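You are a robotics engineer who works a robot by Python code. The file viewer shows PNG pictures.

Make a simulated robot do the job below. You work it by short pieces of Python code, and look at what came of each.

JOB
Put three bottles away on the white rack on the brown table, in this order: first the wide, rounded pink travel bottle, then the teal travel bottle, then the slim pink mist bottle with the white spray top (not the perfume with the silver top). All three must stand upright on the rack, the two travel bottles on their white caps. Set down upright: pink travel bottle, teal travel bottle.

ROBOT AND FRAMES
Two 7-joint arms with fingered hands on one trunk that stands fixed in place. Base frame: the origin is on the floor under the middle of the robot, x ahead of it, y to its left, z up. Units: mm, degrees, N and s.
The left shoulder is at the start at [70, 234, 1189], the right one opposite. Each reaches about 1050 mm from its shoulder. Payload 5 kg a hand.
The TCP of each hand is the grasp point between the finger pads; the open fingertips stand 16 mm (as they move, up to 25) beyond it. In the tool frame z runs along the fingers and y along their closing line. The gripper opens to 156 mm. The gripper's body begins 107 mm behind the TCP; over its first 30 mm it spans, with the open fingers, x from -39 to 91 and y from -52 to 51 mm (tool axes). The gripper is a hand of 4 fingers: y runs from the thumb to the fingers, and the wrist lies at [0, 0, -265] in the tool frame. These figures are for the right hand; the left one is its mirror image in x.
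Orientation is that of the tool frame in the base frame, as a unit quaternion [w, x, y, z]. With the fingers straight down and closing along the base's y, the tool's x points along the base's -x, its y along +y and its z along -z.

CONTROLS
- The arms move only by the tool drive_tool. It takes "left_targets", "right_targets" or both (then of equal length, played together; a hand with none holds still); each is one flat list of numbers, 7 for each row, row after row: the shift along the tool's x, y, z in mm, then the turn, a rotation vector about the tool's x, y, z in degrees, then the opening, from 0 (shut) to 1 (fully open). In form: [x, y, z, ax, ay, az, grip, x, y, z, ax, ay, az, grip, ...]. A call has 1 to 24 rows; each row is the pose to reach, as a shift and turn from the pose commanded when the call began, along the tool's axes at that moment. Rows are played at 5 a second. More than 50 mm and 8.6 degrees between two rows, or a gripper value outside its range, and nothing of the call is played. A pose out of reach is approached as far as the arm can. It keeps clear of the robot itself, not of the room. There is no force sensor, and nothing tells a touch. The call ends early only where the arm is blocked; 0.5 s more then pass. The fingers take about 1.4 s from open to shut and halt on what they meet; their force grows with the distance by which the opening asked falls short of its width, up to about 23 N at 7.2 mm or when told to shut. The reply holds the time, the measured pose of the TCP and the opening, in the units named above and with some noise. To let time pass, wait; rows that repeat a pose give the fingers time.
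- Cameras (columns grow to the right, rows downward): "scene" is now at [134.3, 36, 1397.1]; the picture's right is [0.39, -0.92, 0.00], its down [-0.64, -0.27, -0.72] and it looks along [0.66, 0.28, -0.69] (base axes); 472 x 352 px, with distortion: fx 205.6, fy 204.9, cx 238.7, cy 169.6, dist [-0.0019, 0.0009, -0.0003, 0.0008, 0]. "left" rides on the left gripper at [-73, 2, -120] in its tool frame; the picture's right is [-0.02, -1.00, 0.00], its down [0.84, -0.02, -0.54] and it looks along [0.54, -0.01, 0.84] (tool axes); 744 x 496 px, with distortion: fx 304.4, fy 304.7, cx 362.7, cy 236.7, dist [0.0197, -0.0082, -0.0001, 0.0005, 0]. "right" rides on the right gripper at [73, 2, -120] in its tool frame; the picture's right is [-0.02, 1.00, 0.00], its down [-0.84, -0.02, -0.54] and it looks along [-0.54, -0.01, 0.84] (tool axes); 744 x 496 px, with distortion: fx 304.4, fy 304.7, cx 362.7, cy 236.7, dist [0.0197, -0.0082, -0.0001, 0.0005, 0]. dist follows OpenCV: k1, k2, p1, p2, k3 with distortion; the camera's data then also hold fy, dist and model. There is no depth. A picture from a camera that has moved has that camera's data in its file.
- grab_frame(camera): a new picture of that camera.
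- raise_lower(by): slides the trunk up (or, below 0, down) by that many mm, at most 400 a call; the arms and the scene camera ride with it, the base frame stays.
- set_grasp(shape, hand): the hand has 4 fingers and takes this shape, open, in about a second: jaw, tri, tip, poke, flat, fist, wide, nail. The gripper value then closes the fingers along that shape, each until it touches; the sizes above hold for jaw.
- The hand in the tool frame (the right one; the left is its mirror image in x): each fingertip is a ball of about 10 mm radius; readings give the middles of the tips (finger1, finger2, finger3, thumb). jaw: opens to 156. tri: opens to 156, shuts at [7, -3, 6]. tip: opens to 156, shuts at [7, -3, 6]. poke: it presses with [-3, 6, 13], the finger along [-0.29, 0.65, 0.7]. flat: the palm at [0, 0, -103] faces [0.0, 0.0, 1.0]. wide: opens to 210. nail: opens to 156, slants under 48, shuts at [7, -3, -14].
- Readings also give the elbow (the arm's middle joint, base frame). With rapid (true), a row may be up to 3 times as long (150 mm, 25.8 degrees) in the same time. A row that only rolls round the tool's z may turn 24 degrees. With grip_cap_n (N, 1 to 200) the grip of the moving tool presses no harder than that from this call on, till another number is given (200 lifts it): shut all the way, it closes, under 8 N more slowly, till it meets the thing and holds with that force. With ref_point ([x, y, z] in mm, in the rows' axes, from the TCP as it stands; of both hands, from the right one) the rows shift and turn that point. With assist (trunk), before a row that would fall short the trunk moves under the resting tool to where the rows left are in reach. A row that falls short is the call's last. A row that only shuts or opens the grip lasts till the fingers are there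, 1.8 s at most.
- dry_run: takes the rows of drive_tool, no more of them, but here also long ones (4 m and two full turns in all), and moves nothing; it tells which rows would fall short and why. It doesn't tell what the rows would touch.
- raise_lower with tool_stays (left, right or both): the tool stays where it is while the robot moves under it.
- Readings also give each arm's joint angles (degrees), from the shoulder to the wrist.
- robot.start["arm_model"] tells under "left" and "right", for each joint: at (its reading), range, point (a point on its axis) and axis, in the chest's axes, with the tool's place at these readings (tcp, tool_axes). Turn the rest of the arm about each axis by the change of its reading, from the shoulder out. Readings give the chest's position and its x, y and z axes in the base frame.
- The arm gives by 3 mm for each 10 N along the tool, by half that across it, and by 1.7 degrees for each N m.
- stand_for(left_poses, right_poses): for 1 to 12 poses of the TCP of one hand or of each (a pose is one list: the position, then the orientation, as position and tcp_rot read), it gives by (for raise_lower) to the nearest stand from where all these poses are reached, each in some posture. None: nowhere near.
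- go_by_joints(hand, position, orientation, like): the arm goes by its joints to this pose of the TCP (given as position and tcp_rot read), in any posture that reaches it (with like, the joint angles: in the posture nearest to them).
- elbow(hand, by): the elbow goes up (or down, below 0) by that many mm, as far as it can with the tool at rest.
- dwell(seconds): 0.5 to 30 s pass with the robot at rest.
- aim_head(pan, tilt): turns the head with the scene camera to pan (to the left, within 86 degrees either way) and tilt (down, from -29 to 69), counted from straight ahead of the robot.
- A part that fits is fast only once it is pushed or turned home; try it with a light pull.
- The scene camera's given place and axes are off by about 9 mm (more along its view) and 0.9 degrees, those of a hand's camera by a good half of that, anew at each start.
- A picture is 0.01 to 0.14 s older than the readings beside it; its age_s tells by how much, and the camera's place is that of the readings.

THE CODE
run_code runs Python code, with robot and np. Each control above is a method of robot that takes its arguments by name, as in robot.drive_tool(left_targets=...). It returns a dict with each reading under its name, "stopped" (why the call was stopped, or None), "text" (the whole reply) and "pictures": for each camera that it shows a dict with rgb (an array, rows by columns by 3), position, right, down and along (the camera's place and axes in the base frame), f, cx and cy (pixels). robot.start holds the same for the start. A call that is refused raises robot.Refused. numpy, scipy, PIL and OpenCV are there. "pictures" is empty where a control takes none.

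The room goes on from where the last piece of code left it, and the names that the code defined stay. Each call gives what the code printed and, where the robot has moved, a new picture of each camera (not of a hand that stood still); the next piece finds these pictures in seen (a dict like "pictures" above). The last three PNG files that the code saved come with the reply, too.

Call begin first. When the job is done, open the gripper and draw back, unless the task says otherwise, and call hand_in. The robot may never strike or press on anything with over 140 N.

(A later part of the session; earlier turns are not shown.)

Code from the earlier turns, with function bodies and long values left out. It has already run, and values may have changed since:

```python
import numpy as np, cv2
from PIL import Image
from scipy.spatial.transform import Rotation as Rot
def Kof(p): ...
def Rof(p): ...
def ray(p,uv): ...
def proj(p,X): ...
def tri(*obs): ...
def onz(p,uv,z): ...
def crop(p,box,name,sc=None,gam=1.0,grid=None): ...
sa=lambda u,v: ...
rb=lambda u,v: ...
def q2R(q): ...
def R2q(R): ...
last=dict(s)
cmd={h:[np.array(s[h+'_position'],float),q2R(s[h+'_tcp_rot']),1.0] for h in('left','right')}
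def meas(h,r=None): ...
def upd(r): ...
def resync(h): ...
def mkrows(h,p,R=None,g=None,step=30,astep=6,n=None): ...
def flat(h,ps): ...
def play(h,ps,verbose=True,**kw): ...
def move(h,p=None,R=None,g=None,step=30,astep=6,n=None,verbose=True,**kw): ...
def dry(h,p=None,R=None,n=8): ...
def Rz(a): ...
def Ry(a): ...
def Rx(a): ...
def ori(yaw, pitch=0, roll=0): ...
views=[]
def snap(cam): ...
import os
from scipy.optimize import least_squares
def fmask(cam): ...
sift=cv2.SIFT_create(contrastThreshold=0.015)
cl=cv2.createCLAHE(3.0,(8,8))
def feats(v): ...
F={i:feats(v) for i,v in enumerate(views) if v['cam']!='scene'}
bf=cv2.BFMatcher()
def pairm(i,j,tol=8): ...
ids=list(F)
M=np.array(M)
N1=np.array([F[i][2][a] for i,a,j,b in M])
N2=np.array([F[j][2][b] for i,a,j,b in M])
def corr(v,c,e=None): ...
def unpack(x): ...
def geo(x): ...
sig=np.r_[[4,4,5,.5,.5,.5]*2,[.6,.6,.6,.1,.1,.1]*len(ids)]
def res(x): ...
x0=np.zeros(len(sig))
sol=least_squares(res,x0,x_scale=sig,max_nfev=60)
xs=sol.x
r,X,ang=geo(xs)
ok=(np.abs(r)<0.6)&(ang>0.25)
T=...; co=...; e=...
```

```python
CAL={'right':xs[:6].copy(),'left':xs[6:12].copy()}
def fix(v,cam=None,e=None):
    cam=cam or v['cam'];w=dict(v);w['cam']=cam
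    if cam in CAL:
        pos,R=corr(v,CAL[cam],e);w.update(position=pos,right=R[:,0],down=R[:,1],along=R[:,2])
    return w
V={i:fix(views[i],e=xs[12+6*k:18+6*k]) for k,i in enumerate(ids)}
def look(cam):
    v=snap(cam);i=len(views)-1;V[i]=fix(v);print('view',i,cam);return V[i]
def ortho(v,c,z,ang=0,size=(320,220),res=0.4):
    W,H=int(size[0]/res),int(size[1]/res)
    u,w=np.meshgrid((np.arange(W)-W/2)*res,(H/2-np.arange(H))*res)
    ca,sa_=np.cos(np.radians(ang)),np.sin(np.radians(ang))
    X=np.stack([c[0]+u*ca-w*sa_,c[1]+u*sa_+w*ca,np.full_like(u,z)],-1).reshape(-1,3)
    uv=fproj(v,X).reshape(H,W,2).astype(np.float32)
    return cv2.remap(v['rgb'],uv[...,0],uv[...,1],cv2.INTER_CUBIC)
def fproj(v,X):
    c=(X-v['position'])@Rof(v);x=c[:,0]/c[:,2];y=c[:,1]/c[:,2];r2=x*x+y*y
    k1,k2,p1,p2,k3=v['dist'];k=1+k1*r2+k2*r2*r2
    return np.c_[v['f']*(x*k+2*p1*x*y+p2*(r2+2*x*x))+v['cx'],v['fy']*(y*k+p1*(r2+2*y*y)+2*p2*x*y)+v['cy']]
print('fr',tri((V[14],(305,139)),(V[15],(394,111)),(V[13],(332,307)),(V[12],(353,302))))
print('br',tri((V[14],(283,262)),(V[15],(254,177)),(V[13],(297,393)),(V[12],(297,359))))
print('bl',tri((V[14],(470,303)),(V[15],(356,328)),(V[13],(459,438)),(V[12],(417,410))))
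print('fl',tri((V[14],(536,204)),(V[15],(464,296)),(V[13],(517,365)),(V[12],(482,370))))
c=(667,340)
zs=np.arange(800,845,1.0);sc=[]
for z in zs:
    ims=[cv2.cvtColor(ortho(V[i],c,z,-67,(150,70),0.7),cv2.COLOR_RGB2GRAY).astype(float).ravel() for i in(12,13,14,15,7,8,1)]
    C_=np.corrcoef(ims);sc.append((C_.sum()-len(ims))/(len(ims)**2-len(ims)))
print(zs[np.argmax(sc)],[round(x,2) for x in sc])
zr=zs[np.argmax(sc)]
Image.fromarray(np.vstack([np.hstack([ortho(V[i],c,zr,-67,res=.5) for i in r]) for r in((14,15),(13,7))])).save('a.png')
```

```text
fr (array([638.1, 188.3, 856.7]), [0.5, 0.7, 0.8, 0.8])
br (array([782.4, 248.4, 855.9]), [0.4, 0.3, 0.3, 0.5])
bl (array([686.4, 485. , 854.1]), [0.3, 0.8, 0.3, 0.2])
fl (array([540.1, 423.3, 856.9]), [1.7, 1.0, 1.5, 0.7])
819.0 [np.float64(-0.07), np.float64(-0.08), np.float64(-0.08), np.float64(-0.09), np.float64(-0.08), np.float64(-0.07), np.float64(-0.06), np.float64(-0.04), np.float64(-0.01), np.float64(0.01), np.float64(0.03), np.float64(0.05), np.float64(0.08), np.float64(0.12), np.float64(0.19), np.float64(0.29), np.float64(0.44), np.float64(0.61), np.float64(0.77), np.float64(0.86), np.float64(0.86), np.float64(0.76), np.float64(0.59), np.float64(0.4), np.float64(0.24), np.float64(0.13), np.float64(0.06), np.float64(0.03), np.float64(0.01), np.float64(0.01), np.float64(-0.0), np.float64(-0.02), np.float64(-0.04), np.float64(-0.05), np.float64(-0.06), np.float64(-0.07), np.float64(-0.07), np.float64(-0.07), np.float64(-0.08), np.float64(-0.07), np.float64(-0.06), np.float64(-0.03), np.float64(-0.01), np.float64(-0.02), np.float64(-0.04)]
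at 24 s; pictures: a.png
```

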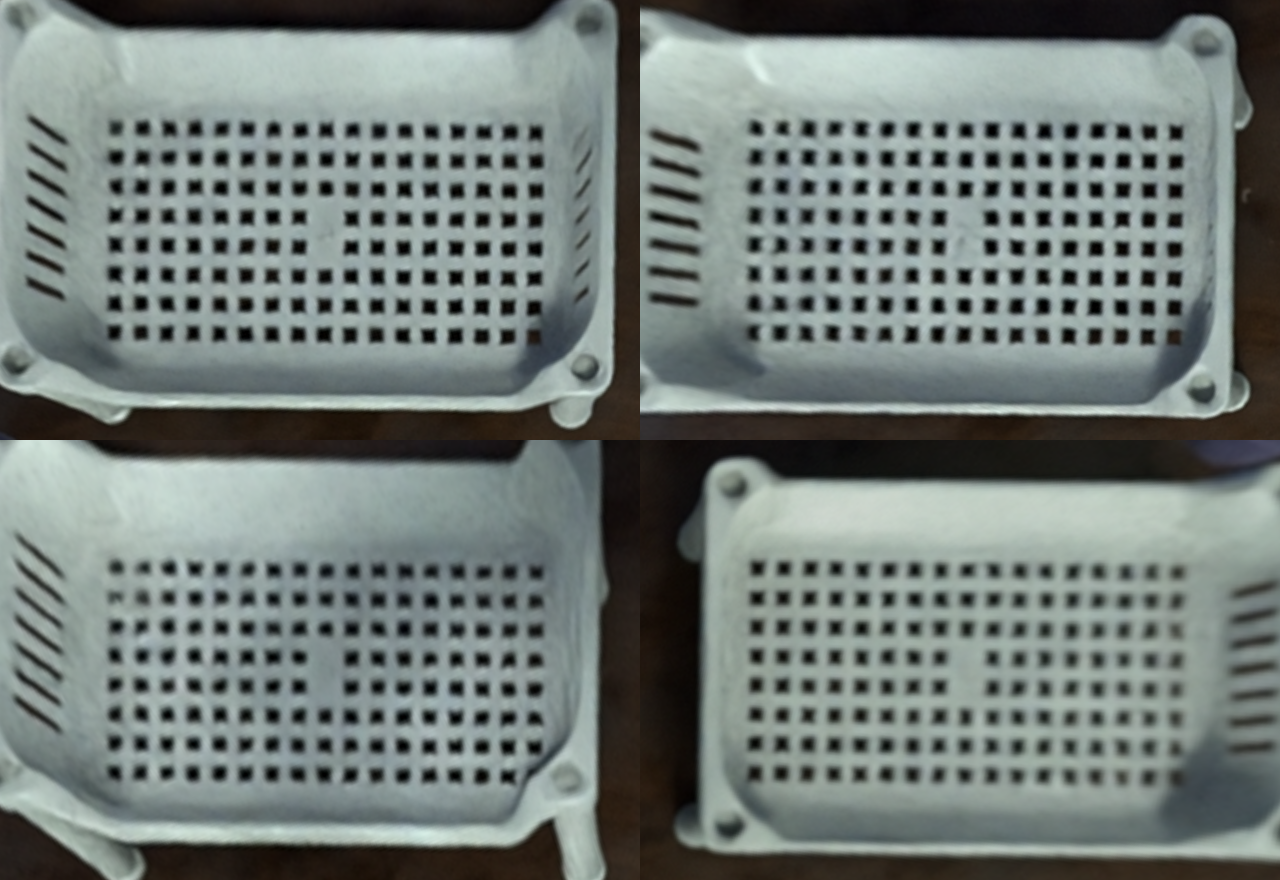

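```python
RC=np.array([667,340])+2.5*np.array([np.cos(np.radians(-67)),np.sin(np.radians(-67))])-6*np.array([np.cos(np.radians(23)),np.sin(np.radians(23))])
print(RC)
def vplane(v,c,z0=770,z1=930,w=110,res=0.4):
    # render on vertical plane through c facing camera
    d=np.array(c[:2])-v['position'][:2];a=np.arctan2(d[1],d[0]);rt=np.array([np.sin(a),-np.cos(a)])
    u,z=np.meshgrid(np.arange(-w/2,w/2,res),np.arange(z1,z0,-res))
    X=np.stack([c[0]+u*rt[0],c[1]+u*rt[1],z],-1)
    uv=fproj(v,X.reshape(-1,3)).reshape(u.shape+(2,)).astype(np.float32)
    im=cv2.remap(v['rgb'],uv[...,0],uv[...,1],cv2.INTER_CUBIC)
    el=np.degrees(np.arctan2(v['position'][2]-840,np.linalg.norm(d)))
    cv2.putText(im,f'az{np.degrees(a):.0f} el{el:.0f}',(40,14),0,.5,(255,255,0),1)
    for zz in range(int(z0//20+1)*20,int(z1),20):
        y=int((z1-zz)/res);cv2.line(im,(0,y),(8,y),(255,255,0),1);cv2.putText(im,str(zz),(8,y+4),0,.35,(255,255,0),1)
    for uu in range(-50,51,10):
        x=int((uu+w/2)/res);cv2.line(im,(x,im.shape[0]-(16 if uu==0 else 6)),(x,im.shape[0]),(255,255,0),1)
    return im
print(tri((V[10],(311,186)),(V[11],(273,284)),(V[9],(362,153)),(V[12],(73,178))))
print(tri((V[11],(607,90)),(V[10],(692,146)),(V[1],(490,199)),(V[8],(235,222))))
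print(tri((V[10],(480,161)),(V[11],(340,193)),(V[4],(266,111)),(V[5],(471,70))))
def sheet(vs,c,name,**k):
    ims=[vplane(V[i],c,**k) for i in vs]
    while len(ims)%5: ims.append(np.zeros_like(ims[0]))
    Image.fromarray(np.vstack([np.hstack(ims[i:i+5]) for i in range(0,len(ims),5)])).save(name)
sheet([2,3,4,5,9,10,11,12,8,7],(868,-118),'a.png')
sheet([1,6,7,8,10,11,12,13],(462,100),'b.png')
sheet([2,3,4,5,10,11,12,13,8,7],(670,-100),'c.png')
```

```text
[662.5 335.4]
(array([ 868.7, -129.3,  781.5]), [1.8, 1.2, 2.3, 3.6])
(array([459.6, 100.6, 782. ]), [2.9, 3.1, 2.5, 2.7])
(array([ 670.4, -112.5,  900.2]), [0.6, 0.3, 0.1, 0.3])
at 24 s; pictures: a.png, b.png, c.png
```

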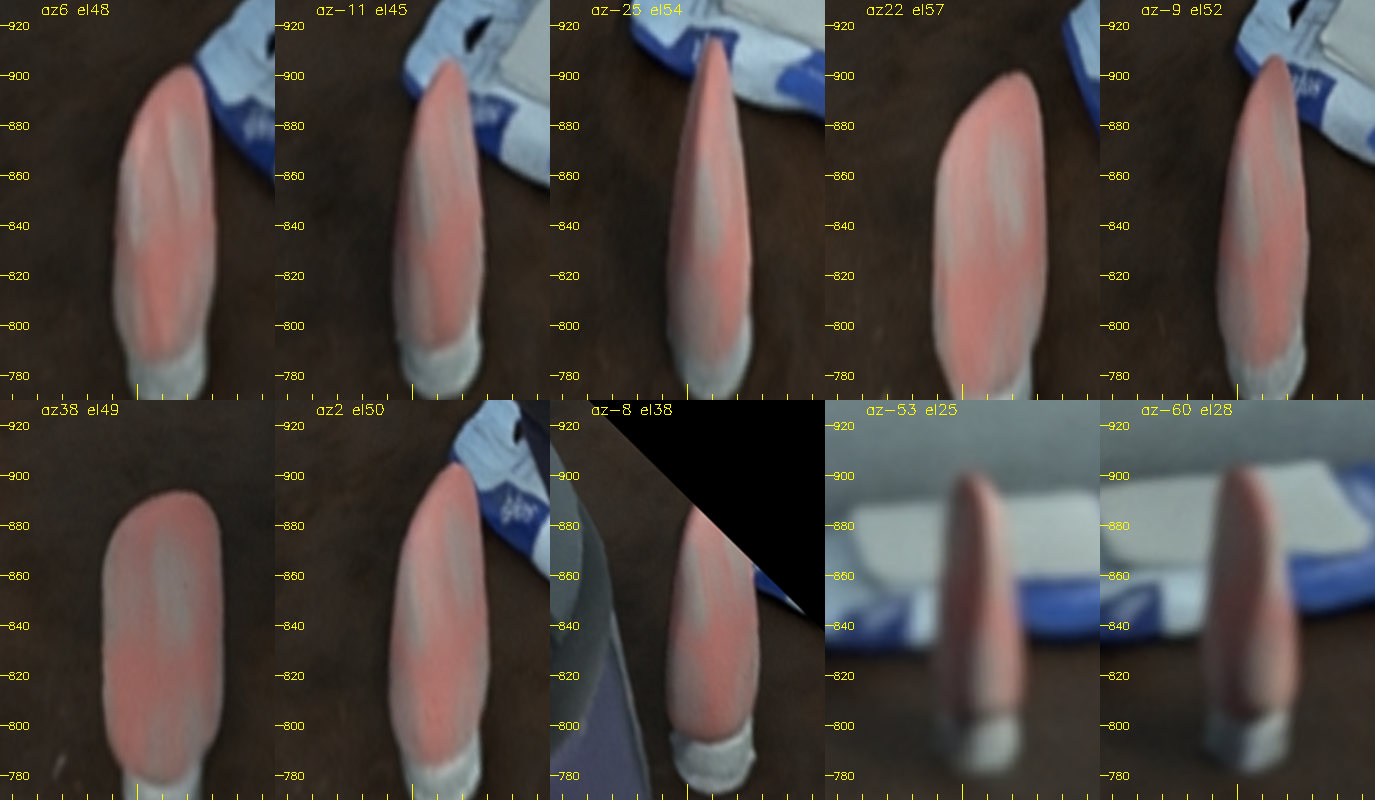

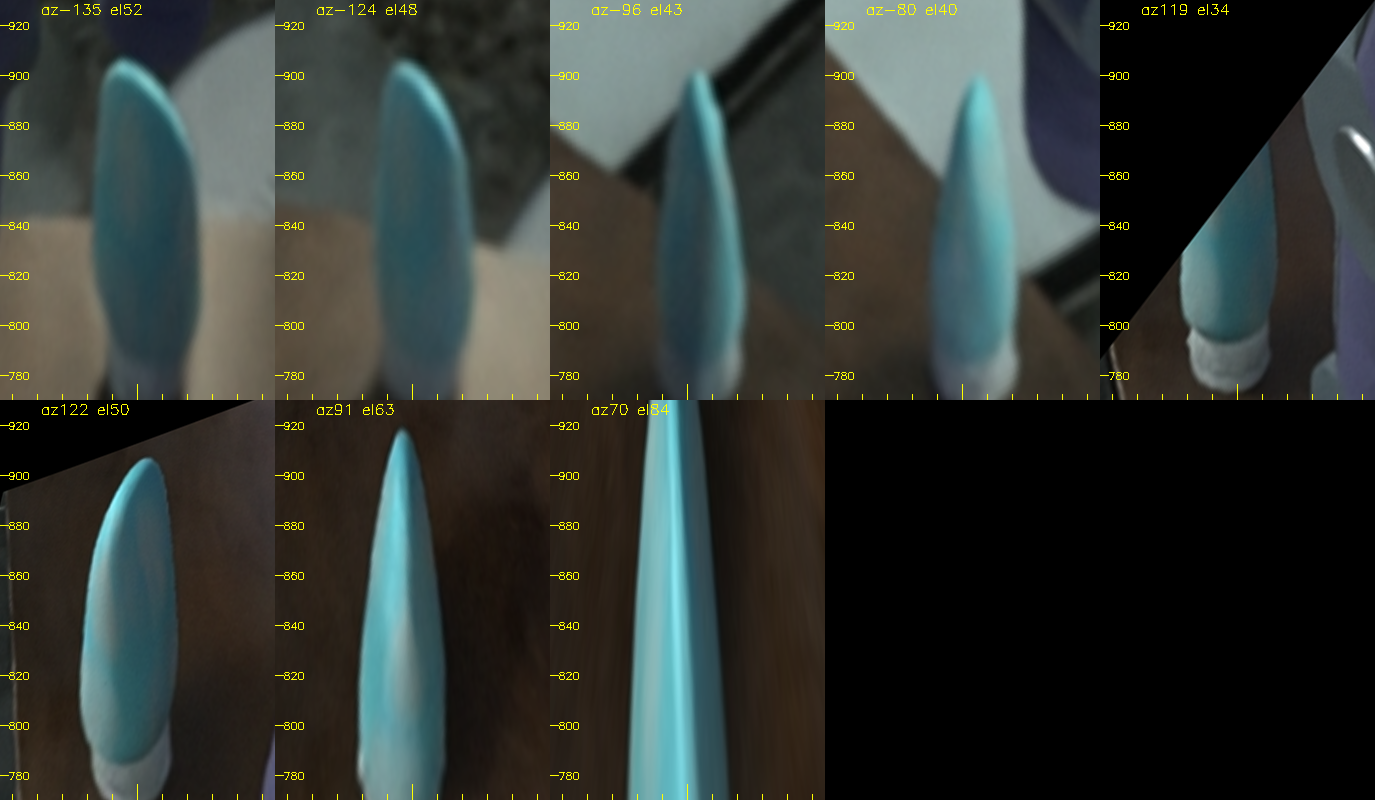

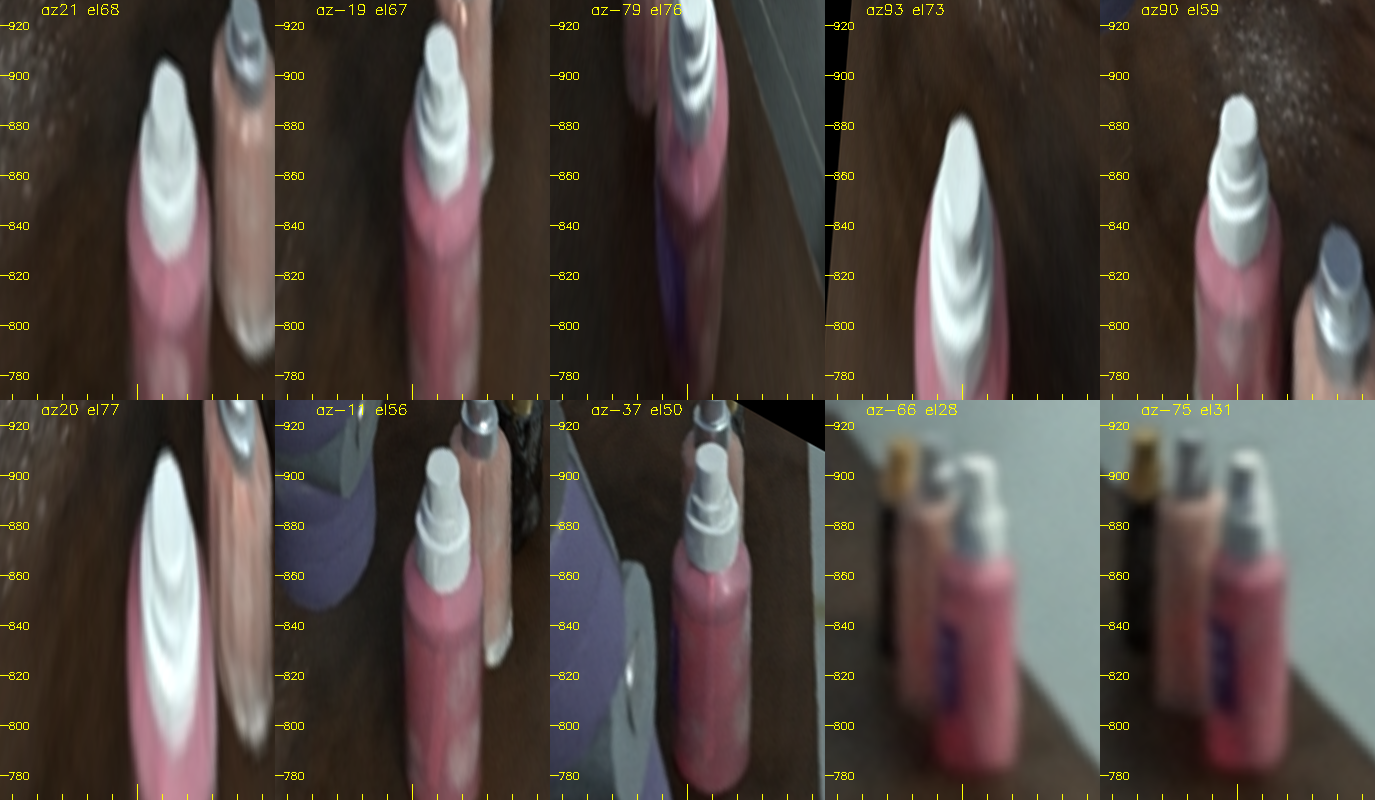

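```python
from scipy import ndimage as ndi
ZT=783.7
def seg(v,c,kind,sc=4):
    box=fproj(v,np.array([[c[0]+a,c[1]+b,z] for a in(-35,35) for b in(-35,35) for z in(c[2]-3,c[2]+115)],float))
    x0,y0=np.maximum(box.min(0).astype(int)-3,0);x1,y1=np.minimum(box.max(0).astype(int)+3,[744,496])
    im=cv2.resize(v['rgb'][y0:y1,x0:x1],None,fx=sc,fy=sc,interpolation=cv2.INTER_CUBIC)
    return im,(x0,y0,sc)
HS=np.array([0,16,19,26,40,60,80,95,102,105])
def model(par,n=48):
    x,y,yaw,H=par[:4];A=par[4:12];B=par[12:20];rc=par[20]
    a=np.r_[rc,rc,A];b=np.r_[rc,rc,B];hs=HS*H/105
    h=np.r_[np.linspace(0,H,43)];a=np.interp(h,hs,a);b=np.interp(h,hs,b)
    t=np.linspace(0,2*np.pi,n,endpoint=False)
    X=np.stack([a[:,None]*np.cos(t),b[:,None]*np.sin(t),h[:,None]+0*t],-1)
    return X@Rz(yaw).T+[x,y,ZT]
def silmask(v,X,shape,o):
    uv=(fproj(v,X.reshape(-1,3))-o[:2]+.5)*o[2]-.5;uv=uv.reshape(X.shape[0],-1,2)
    m=np.zeros(shape[:2],np.uint8)
    for k in range(len(uv)-1):
        cv2.fillConvexPoly(m,cv2.convexHull((uv[k:k+2].reshape(-1,2)*16).astype(np.int32)),1,shift=4)
    return m
def getcont(v,X,c):
    im,o=seg(v,c,None);m=silmask(v,X,im.shape,np.array(o))
    gm=np.full(m.shape,cv2.GC_BGD,np.uint8)
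    gm[ndi.binary_dilation(m,iterations=16)]=cv2.GC_PR_BGD;gm[m>0]=cv2.GC_PR_FGD;gm[ndi.binary_erosion(m,iterations=12)]=cv2.GC_FGD
    cv2.grabCut(np.ascontiguousarray(im),gm,None,np.zeros((1,65)),np.zeros((1,65)),4,cv2.GC_INIT_WITH_MASK)
    mm=((gm==1)|(gm==3)).astype(np.uint8)
    ct=max(cv2.findContours(mm,cv2.RETR_EXTERNAL,cv2.CHAIN_APPROX_NONE)[0],key=len)[:,0]
    return im,o,ct
def hullres(v,X,pts):
    uv=fproj(v,X.reshape(-1,3));ang=np.linspace(0,2*np.pi,48,endpoint=False);D=np.c_[np.cos(ang),np.sin(ang)]
    return (uv@D.T).max(0)-(pts@D.T).max(0)
def fitb(par0,vs,name):
    par=np.array(par0,float);p0=par.copy();sg=np.r_[20,20,30,10,[2.5]*16,2]
    for it in range(2):
        c=[par[0],par[1],ZT];cs={i:getcont(V[i],model(par),c) for i in vs}
        pts={i:(cs[i][2]+.5)/cs[i][1][2]-.5+cs[i][1][:2] for i in vs}
        f=lambda p:np.r_[np.concatenate([hullres(V[i],model(p),pts[i]) for i in vs]),(p-p0)/sg]
        so=least_squares(f,par,loss='soft_l1',f_scale=.7);par=so.x
    ims=[]
    for i in vs:
        im,o,ct=cs[i];im=im.copy();m=silmask(V[i],model(par),im.shape,np.array(o))
        cv2.drawContours(im,cv2.findContours(m,cv2.RETR_EXTERNAL,cv2.CHAIN_APPROX_NONE)[0],-1,(0,255,0),1)
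        im[ct[:,1],ct[:,0]]=(255,255,0)
        k=340/max(im.shape[:2]);im=cv2.resize(im,None,fx=k,fy=k,interpolation=cv2.INTER_AREA);t=np.zeros((341,341,3),np.uint8);t[:im.shape[0],:im.shape[1]]=im;ims.append(t)
    while len(ims)%4: ims.append(ims[0]*0)
    Image.fromarray(np.vstack([np.hstack(ims[i:i+4]) for i in range(0,len(ims),4)])).save(name)
    print(par[:4],'\n a',par[4:12],'\n b',par[12:20],'cap',par[20],'rms',np.median(np.abs(so.fun)))
    return par
shape0=[18,23,24.5,24.5,24,22,17,8, 15,16,16,13.5,9.5,5,3,1.5, 15]
pink=fitb([868.5,-128,-38,104]+shape0,[2,3,4,5,9,10,11,8],'a.png')
teal=fitb([459,100,95,104]+shape0,[1,6,7,8,11,12,13],'b.png')
print('perfume',tri((V[10],(430,156)),(V[11],(299,208)),(V[4],(262,155)),(V[5],(422,100))))
print('gold',tri((V[10],(378,140)),(V[11],(260,214)),(V[4],(257,188)),(V[5],(372,121))))
```

```text
[ 869.3 -129.3  -31.4  111.4] 
 a [18.  23.8 25.4 24.5 26.  22.4 16.8  6.9] 
 b [15.  18.4 18.2 13.5 13.1  9.7  6.8  3. ] cap 15.602786196205466 rms 0.27499749105101046
[457.5 100.7  90.7 108.6] 
 a [18.  23.8 24.5 25.1 24.  24.1 19.8  7.9] 
 b [15.  18.3 17.8 15.8  9.5  9.2  2.9  2.6] cap 15.843878469889527 rms 0.39592540871734627
perfume (array([ 702. , -138.2,  893.9]), [0.2, 0.4, 0.3, 0.3])
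gold (array([ 733.4, -169.8,  875.7]), [0.4, 0.2, 0.7, 0.6])
at 24 s; pictures: a.png, b.png
```

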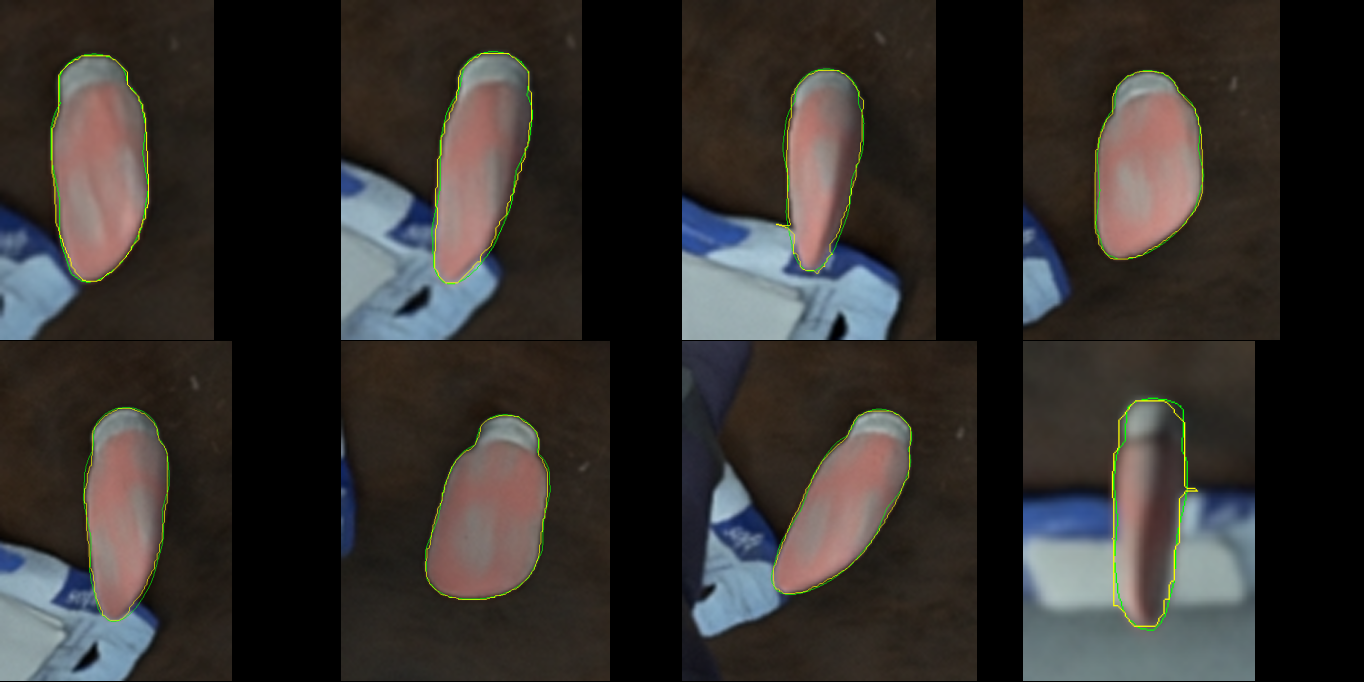

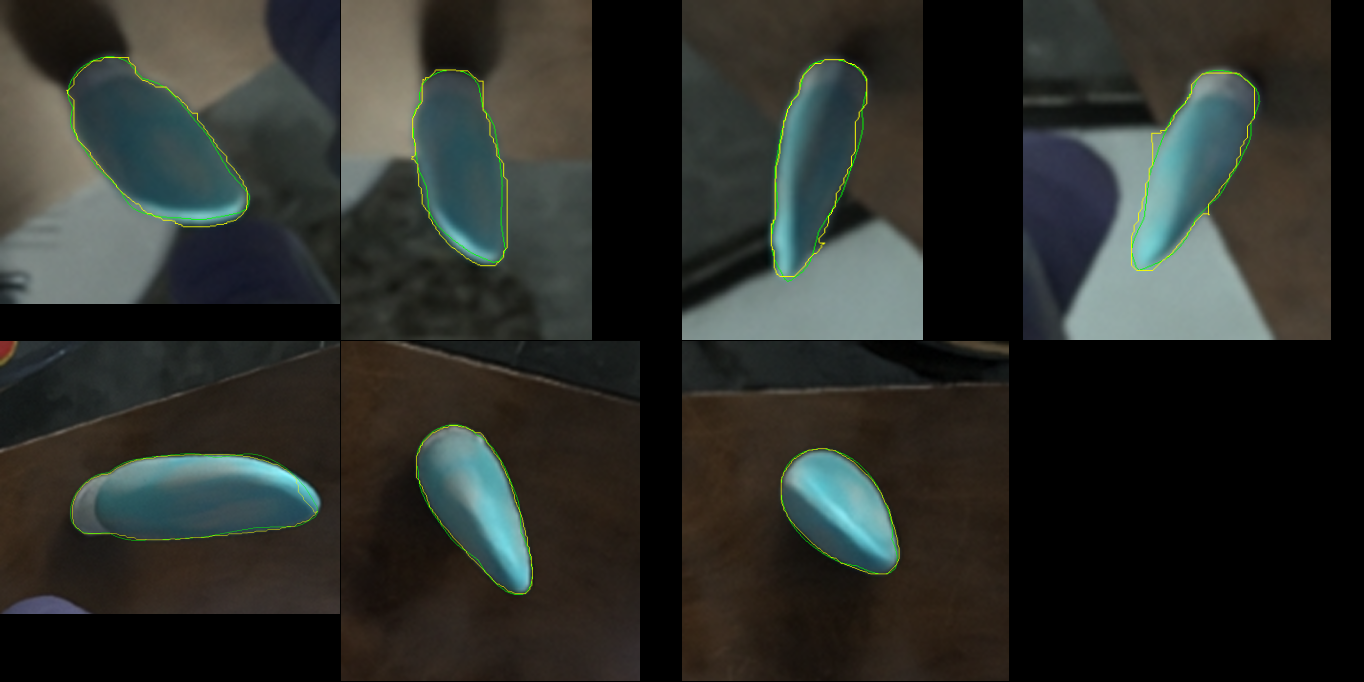

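```python
move('right',[700,50,1040],ori(20))
ims=[]
for shape in('tri','tip','jaw'):
    r=upd(robot.set_grasp(shape=shape,hand='right'));cmd['right'][2]=1.0
    print(shape,r['right_grip_width'],r['right_fingertips'])
    for g in(0.5,0.3,0.2,0.1):
        r=move('right',g=g,n=1,verbose=False)
        print(' ',g,r['right_grip_width'],r['right_fingertips'])
        if g==0.2: ims.append(snap('right')['rgb'])
Image.fromarray(np.vstack(ims)).save('a.png')
r=move('right',g=0.6,n=1)
```

```text
right at [ 699.5   49.  1042.1] err [-0.5 -1.   2.1] aerr [-0.1 -0.2 -0.3] grip 155.9 elbow [416.8, -273.1, 1248.3]
tri 155.9 [[22.3, 87.2, 5.9], [-21.4, 86.7, 6.1], [-23.0, -86.2, 5.6], [22.2, -86.6, 5.7]]
  0.5 77.2 [[21.6, 48.0, 5.4], [-22.5, 47.7, 5.3], [-22.2, -48.2, 5.6], [22.0, -48.9, 5.9]]
  0.3 45.4 [[22.2, 31.1, 6.7], [-22.0, 32.0, 6.0], [-21.8, -31.7, 6.3], [22.0, -32.1, 7.9]]
  0.2 30.7 [[21.7, 24.8, 6.5], [-21.9, 25.0, 5.2], [-22.2, -24.5, 6.8], [22.1, -24.8, 7.0]]
  0.1 15.3 [[21.5, 14.0, 5.3], [-21.9, 13.9, 4.9], [-22.5, -13.6, 4.7], [22.5, -15.6, 5.2]]
tip 145.6 [[21.9, 85.4, 6.6], [-21.9, 85.3, 6.8], [-22.2, -85.4, 6.6], [21.7, -85.5, 7.1]]
  0.5 76.8 [[22.0, 47.8, 5.4], [-21.5, 48.2, 6.3], [-22.7, -48.2, 5.3], [21.7, -48.2, 5.5]]
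  0.3 46.0 [[22.0, 33.5, 6.2], [-21.0, 32.1, 6.3], [-22.1, -33.2, 7.3], [22.1, -33.6, 6.1]]
  0.2 30.9 [[21.6, 23.1, 4.3], [-22.4, 23.4, 5.5], [-22.2, -22.6, 4.7], [22.0, -23.5, 5.9]]
  0.1 16.2 [[22.6, 15.0, 6.0], [-21.7, 15.2, 6.5], [-21.7, -16.1, 6.2], [22.4, -17.4, 5.9]]
jaw 145.5 [[22.2, 86.7, 6.9], [-21.1, 85.6, 7.1], [-21.1, -85.6, 6.7], [21.8, -85.9, 7.3]]
  0.5 77.3 [[22.4, 47.8, 5.8], [-22.1, 47.3, 6.0], [-22.5, -47.8, 6.5], [21.9, -48.7, 5.8]]
  0.3 46.6 [[21.7, 32.3, 6.0], [-21.8, 32.3, 6.4], [-21.8, -31.8, 5.9], [22.4, -33.2, 5.7]]
  0.2 30.5 [[21.9, 25.7, 5.9], [-22.1, 25.5, 5.8], [-21.7, -23.7, 5.6], [22.0, -25.1, 5.6]]
  0.1 15.5 [[22.6, 15.5, 5.6], [-22.4, 17.6, 6.3], [-21.5, -16.1, 6.0], [22.6, -15.9, 5.9]]
right at [ 698.5   49.5 1041.5] err [-1.5 -0.5  1.5] aerr [ 0.  -0.1 -0.2] grip 92.6 elbow [416.8, -273.1, 1248.3]
at 48 s; pictures: scene, right, a.png
```

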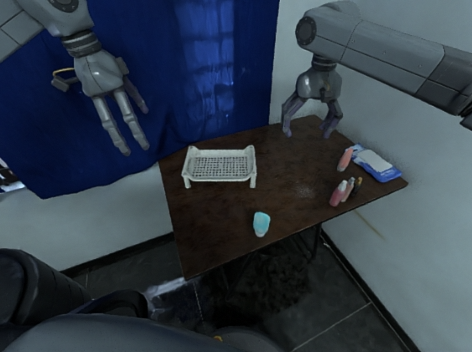

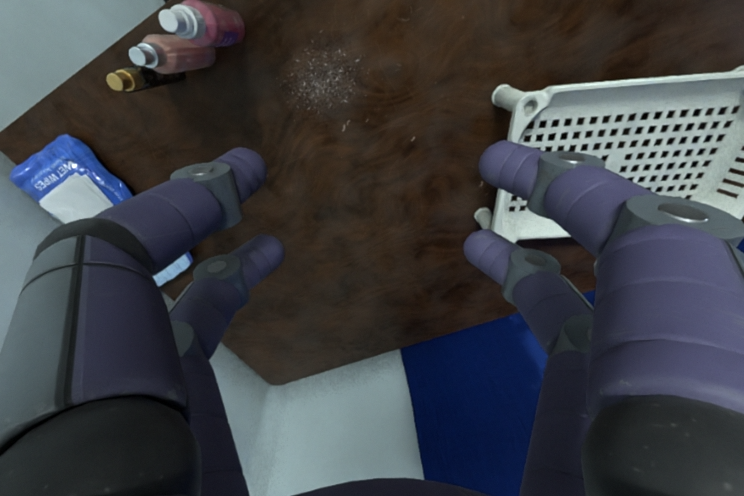

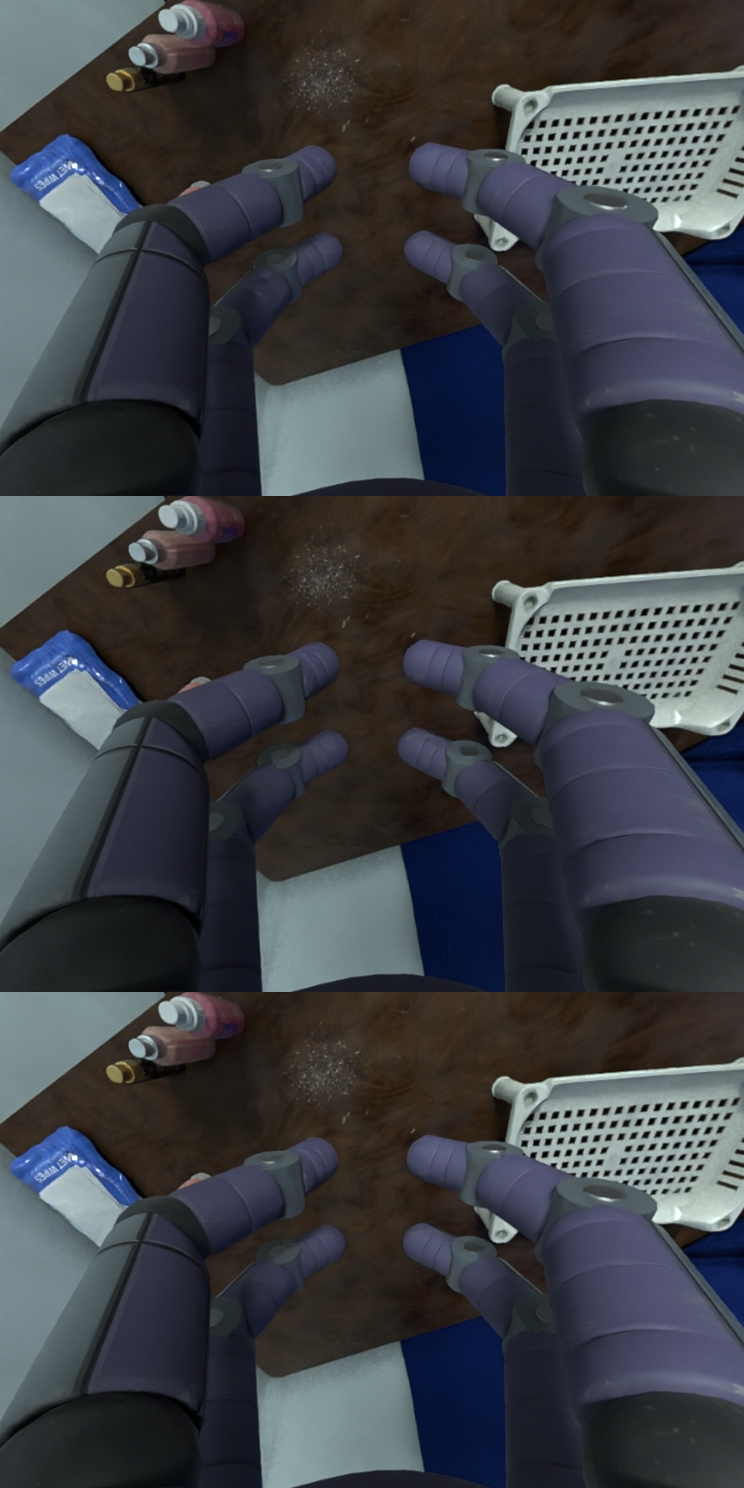

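```python
move('right',[540,-320,1060],ori(30),g=1.0)
U=np.array([np.cos(np.radians(-67.5)),np.sin(np.radians(-67.5))]);W=np.array([-U[1],U[0]])
def rk(u,w,z): return np.r_[RC+u*U+w*W,z]
poses=[([869,-129,843],ori(-32,60)),([457,101,843],ori(-89,60)),([670,-112,840],ori(-39,65)),(rk(72,0,880),ori(-50,60)),(rk(0,0,880),ori(-50,60)),(rk(-62,0,875),ori(-45,65))]
for p,R in poses:
    r=robot.stand_for(left_poses=[list(map(float,p))+R2q(R)]);print(np.array(p),r['text'])
def dryseq(h,seq,n=4):
    keep=[cmd[h][0].copy(),cmd[h][1].copy(),cmd[h][2]];ps=[]
    for p,R in seq:
        rs=mkrows(h,p,R,n=n);ps+=rs;cmd[h]=[rs[-1][0],rs[-1][1],rs[-1][2]]
    cmd[h]=keep
    return robot.dry_run(**{h+'_targets':flat(h,ps)})['text']
pre=[([520,380,1100],ori(50,0)),([620,250,1060],ori(-30,30))]
for p,R in poses: print(dryseq('left',pre+[(np.array(p)+[0,0,120],R),(p,R)]))
```

```text
right at [ 537.8 -321.  1060.7] err [-2.2 -1.   0.7] aerr [ 0.5 -0.4 -0.1] grip 155.5 elbow [194.1, -562.3, 1210.4]
[ 869 -129  843] by: -200.0
[457 101 843] by: 0.0
[ 670 -112  840] by: 0.0
[690.  268.8 880. ] by: 0.0
[662.5 335.4 880. ] by: 0.0
[638.7 392.6 875. ] by: 0.0
every row is in reach
left fingertips at the last pose, as now bent (base frame): [[929.0, -63.0, 861.0], [910.0, -52.0, 823.0], [817.0, -201.0, 823.0], [836.0, -213.0, 861.0]]
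every row is in reach
left fingertips at the last pose, as now bent (base frame): [[545.0, 86.0, 861.0], [544.0, 108.0, 822.0], [368.0, 105.0, 822.0], [369.0, 83.0, 861.0]]
every row is in reach
left fingertips at the last pose, as now bent (base frame): [[736.0, -53.0, 859.0], [722.0, -42.0, 819.0], [611.0, -178.0, 820.0], [626.0, -190.0, 860.0]]
every row is in reach
left fingertips at the last pose, as now bent (base frame): [[767.0, 313.0, 897.0], [753.0, 329.0, 859.0], [618.0, 216.0, 859.0], [633.0, 200.0, 897.0]]
every row is in reach
left fingertips at the last pose, as now bent (base frame): [[740.0, 379.0, 897.0], [726.0, 396.0, 859.0], [591.0, 283.0, 859.0], [605.0, 266.0, 897.0]]
every row is in reach
left fingertips at the last pose, as now bent (base frame): [[711.0, 444.0, 893.0], [698.0, 457.0, 853.0], [573.0, 333.0, 854.0], [586.0, 320.0, 893.0]]
at 51 s; pictures: scene, right
```

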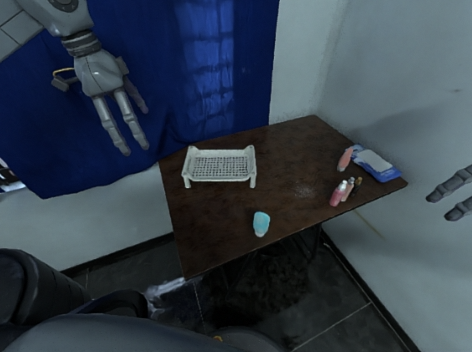

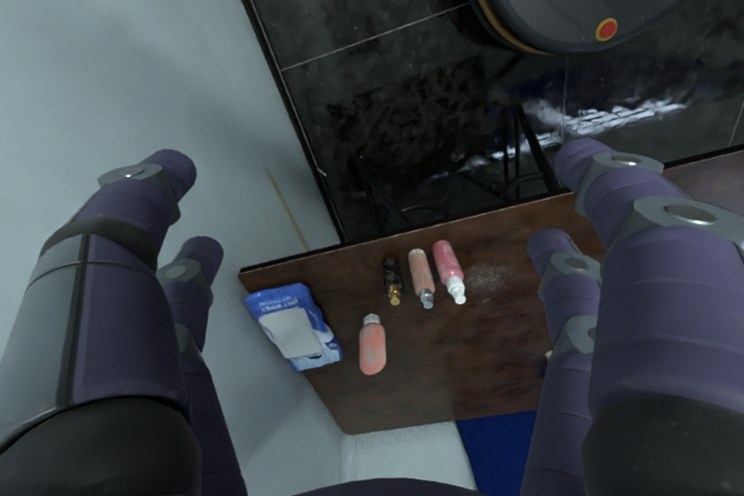

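```python
move('left',[520,380,1100],ori(50,0));
move('left',[620,250,1060],ori(-30,30),g=0.55)
Rp=ori(-32,60)
move('left',[820,-98,990],Rp)
print(last['left_joint angles'],last['trunk travel left (down, up)'])
v=look('left');w=look('right')
def overlay(v,X,name,pad=50,extra=None):
    uv=fproj(v,X.reshape(-1,3));x0,y0=np.maximum(uv.min(0).astype(int)-pad,0);x1,y1=np.minimum(uv.max(0).astype(int)+pad,[744,496])
    sc=int(max(1,min(8,900/max(x1-x0,y1-y0))))
    im=cv2.resize(v['rgb'][y0:y1,x0:x1],None,fx=sc,fy=sc,interpolation=cv2.INTER_CUBIC)
    m=silmask(v,X,im.shape,np.array([x0,y0,sc]))
    cv2.drawContours(im,cv2.findContours(m,cv2.RETR_EXTERNAL,cv2.CHAIN_APPROX_NONE)[0],-1,(0,255,0),1)
    if extra is not None:
        for q in fproj(v,np.atleast_2d(extra)): cv2.drawMarker(im,tuple(int(a) for a in (q-[x0,y0]+.5)*sc),(255,255,0),0,10)
    if name: Image.fromarray(im).save(name)
    return im
overlay(v,model(pink),'a.png');
```

```text
left at [ 519.4  380.9 1100.4] err [-0.6  0.9  0.4] aerr [-0.1  0.2 -0.1] grip 155.7 elbow [179.9, 567.6, 1195.9]
left at [ 619.   250.7 1059. ] err [-1.   0.7 -1. ] aerr [-0.2  0.2 -0.1] grip 85.3 elbow [184.0, 566.0, 1174.0]
left at [ 819.9 -100.   992.3] err [-0.1 -2.   2.3] aerr [0.1 0.1 0.3] grip 85.3 elbow [385.6, 373.4, 1103.7]
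[73.6, 28.1, -72.0, 83.1, -131.4, 42.5, -60.2] [-570.0, 370.0]
view 19 left
view 20 right
at 61 s; pictures: scene, left, a.png
```

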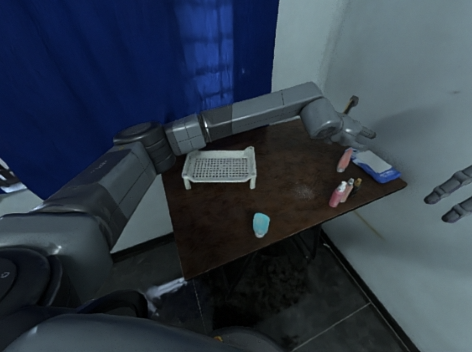

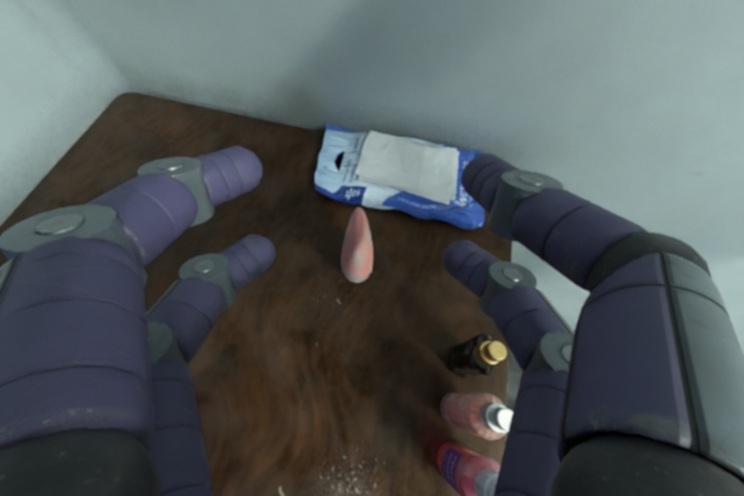

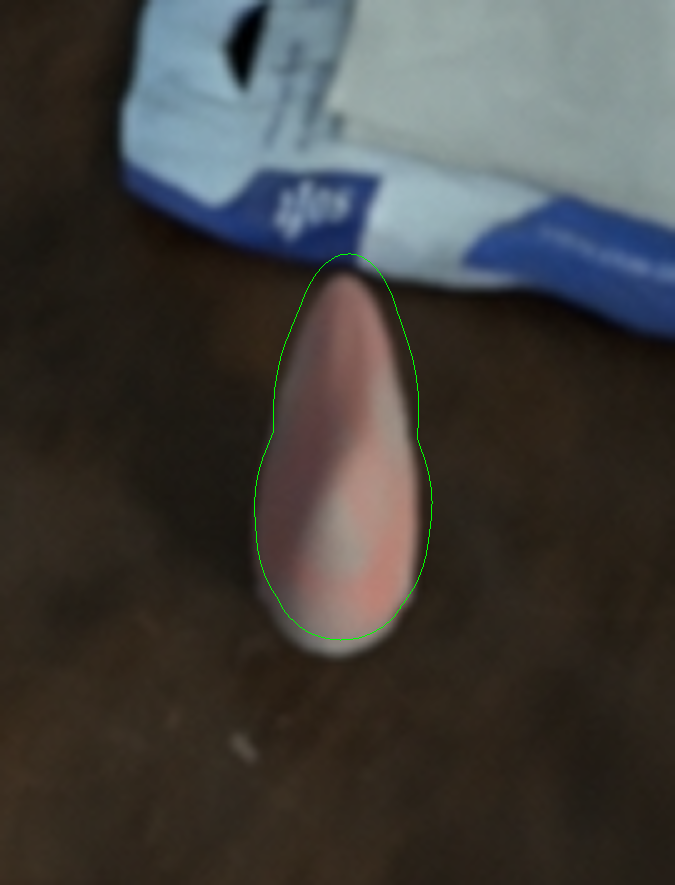

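```python
G=np.array([pink[0],pink[1],ZT+56])-6*Rp[:,2]
move('left',G-60*Rp[:,2]+[0,0,50],step=20);look('left')
move('left',G-70*Rp[:,2],step=15);v=look('left');w=look('right')
def rebundle(newids):
    global M,N1,N2,ids,sig,xs
    Ml=[tuple(m) for m in M];old=len(ids)
    for j in newids:
        F[j]=feats(views[j]);n=0
        for i in ids:
            if np.linalg.norm(views[i]['position']-views[j]['position'])<25: continue
            m=pairm(i,j)
            if len(m)>=8: Ml+=m;n+=len(m)
        ids.append(j);print(j,n)
    M=np.array(Ml);N1=np.array([F[i][2][a] for i,a,j,b in M]);N2=np.array([F[j][2][b] for i,a,j,b in M])
    sig=np.r_[[4,4,5,.5,.5,.5]*2,[.6,.6,.6,.1,.1,.1]*len(ids)]
    so=least_squares(res,np.r_[xs,np.zeros(6*(len(ids)-old))],x_scale=sig,max_nfev=40);xs=so.x
    CAL['right']=xs[:6].copy();CAL['left']=xs[6:12].copy()
    for k,i in enumerate(ids): V[i]=fix(views[i],e=xs[12+6*k:18+6*k])
    print(np.round(xs[:12],2).tolist(),np.median(np.abs(geo(xs)[0])));print(np.round(xs[12+6*old:].reshape(-1,6),2).tolist())
    r,X,ang=geo(xs);T=X[(np.abs(r)<0.6)&(ang>0.25)&(np.abs(X[:,2]-783)<8)];print('table',np.median(T[:,2]))
rebundle([19,20,21,22])
pink=fitb(list(pink[:4])+shape0,[2,3,4,5,9,10,11,19,20,21,22],'a.png')
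overlay(fix(views[22]),model(pink),'b.png');
```

```text
left at [820.9 -99.9 924.4] err [ 0.  -0.9  1.7] aerr [-0.3  0.1  0.2] grip 85.3 elbow [380.6, 366.1, 1074.4]
view 21 left
left at [812.7 -94.7 879.6] err [-0.8 -0.3  1.9] aerr [-0.3  0.1  0.2] grip 85.3 elbow [369.7, 369.3, 1058.7]
view 22 left
view 23 right
19 490
20 273
21 523
22 374
[-3.27, 5.31, 1.52, 0.23, -0.42, 0.02, 1.45, 0.02, 3.67, -0.34, 0.06, -0.3] 0.24047581187582898
[[-0.06, -0.52, 0.24, -0.04, -0.05, 0.02], [0.05, 0.12, 0.35, 0.09, 0.02, 0.02], [0.38, 0.06, 0.23, 0.03, -0.04, 0.06], [-0.09, 0.22, -0.14, -0.02, -0.03, 0.03]]
table 780.6782039795116
[ 869.7 -129.2  -33.   108.4] 
 a [18.  24.5 25.5 24.5 26.  22.5 16.2  7.3] 
 b [15.  18.3 17.4 13.5 12.5  8.6  5.6  4. ] cap 17.203111812393722 rms 0.28565474414029346
at 63 s; pictures: scene, left, a.png, b.png
```

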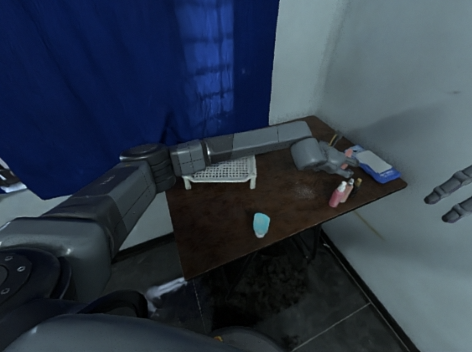

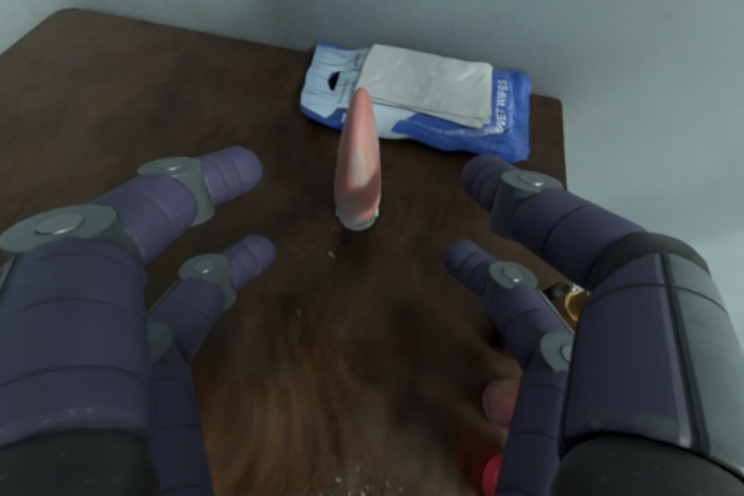

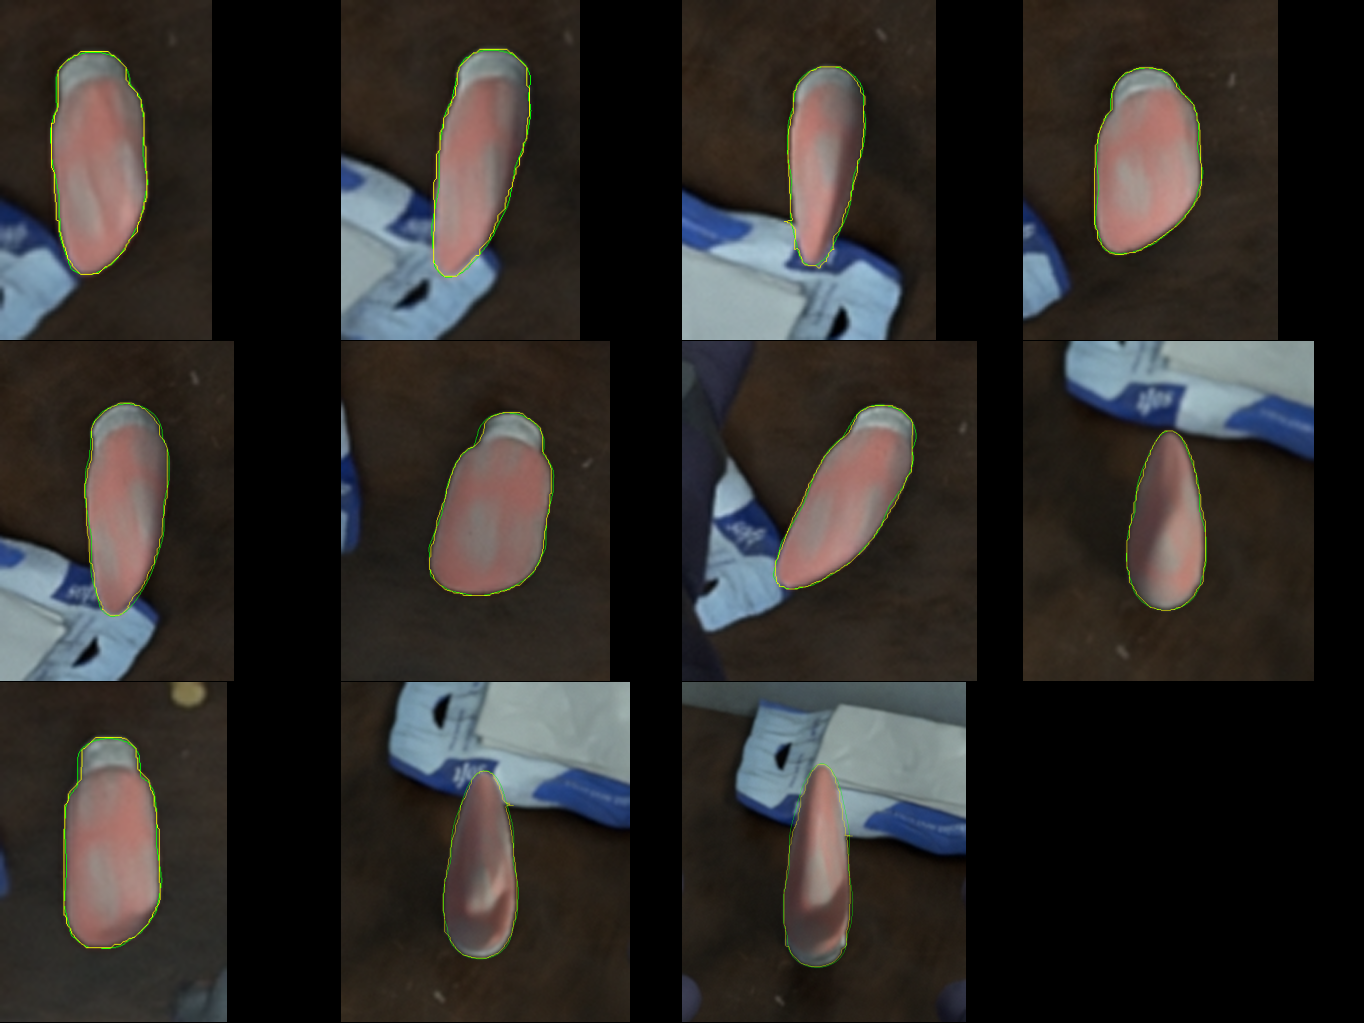

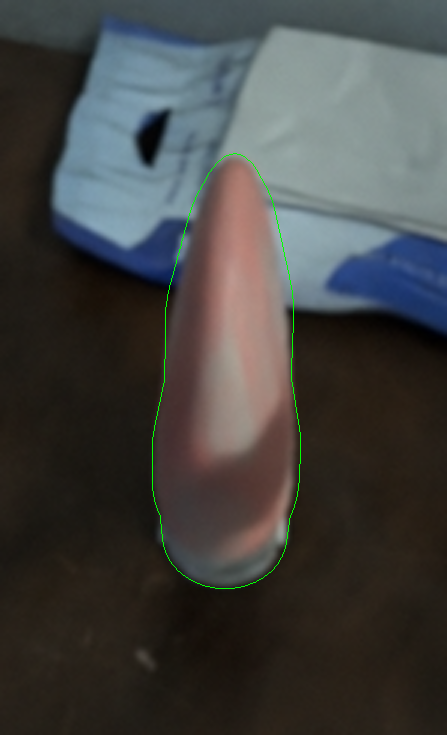

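```python
ZT=780.7
zs=np.arange(810,825,.5);sc=[]
for z in zs:
    ims=[cv2.cvtColor(ortho(V[i],RC,z,-67,(150,70),0.7),cv2.COLOR_RGB2GRAY).astype(float).ravel() for i in(12,13,14,15,7,8,1)]
    C_=np.corrcoef(ims);sc.append((C_.sum()-len(ims))/(len(ims)**2-len(ims)))
print('rack floor',zs[np.argmax(sc)],max(sc))
pink=fitb(list(pink[:4])+shape0,[2,3,4,5,9,10,11,19,20,21,22],None or 'x.png');os.remove('x.png')
Rp=ori(pink[2],60)
G=np.array([pink[0],pink[1],ZT+56])-6*Rp[:,2]
move('left',G-30*Rp[:,2],Rp,g=0.45,step=12)
move('left',G,Rp,step=10)
def tips(h):
    p,R=meas(h);return p+np.array(last[h+'_fingertips'])@R.T
def rel(X,par): return (X-[par[0],par[1],ZT])@Rz(par[2])
print(rel(tips('left'),pink))
v=look('left');w=look('right')
overlay(v,model(pink),'a.png',pad=90,extra=tips('left'));overlay(w,model(pink),'b.png',extra=tips('left'));
```

```text
rack floor 816.5 0.8797390169692582
[ 869.9 -129.2  -33.3  111.5] 
 a [18.  24.2 25.5 24.5 26.  22.4 16.   7.5] 
 b [15.  18.5 17.4 13.  12.3  8.4  5.4  3.9] cap 16.133388114283314 rms 0.2692367876812227
left at [ 844.1 -111.9  855.4] err [0.3 0.2 0.7] aerr [-0.2  0.3 -0.1] grip 69.9 elbow [382.1, 334.6, 1058.2]
left at [ 865.4 -127.3  841.4] err [-0.1 -0.9  1.7] aerr [-0.2  0.2 -0.1] grip 69.9 elbow [389.4, 305.1, 1056.7]
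[[ 12.3  43.8  75.3]
 [ -9.5  43.9  38.6]
 [ -9.7 -45.6  38.9]
 [ 11.8 -44.6  76.6]]
view 24 left
view 25 right
at 66 s; pictures: scene, left, a.png, b.png
```

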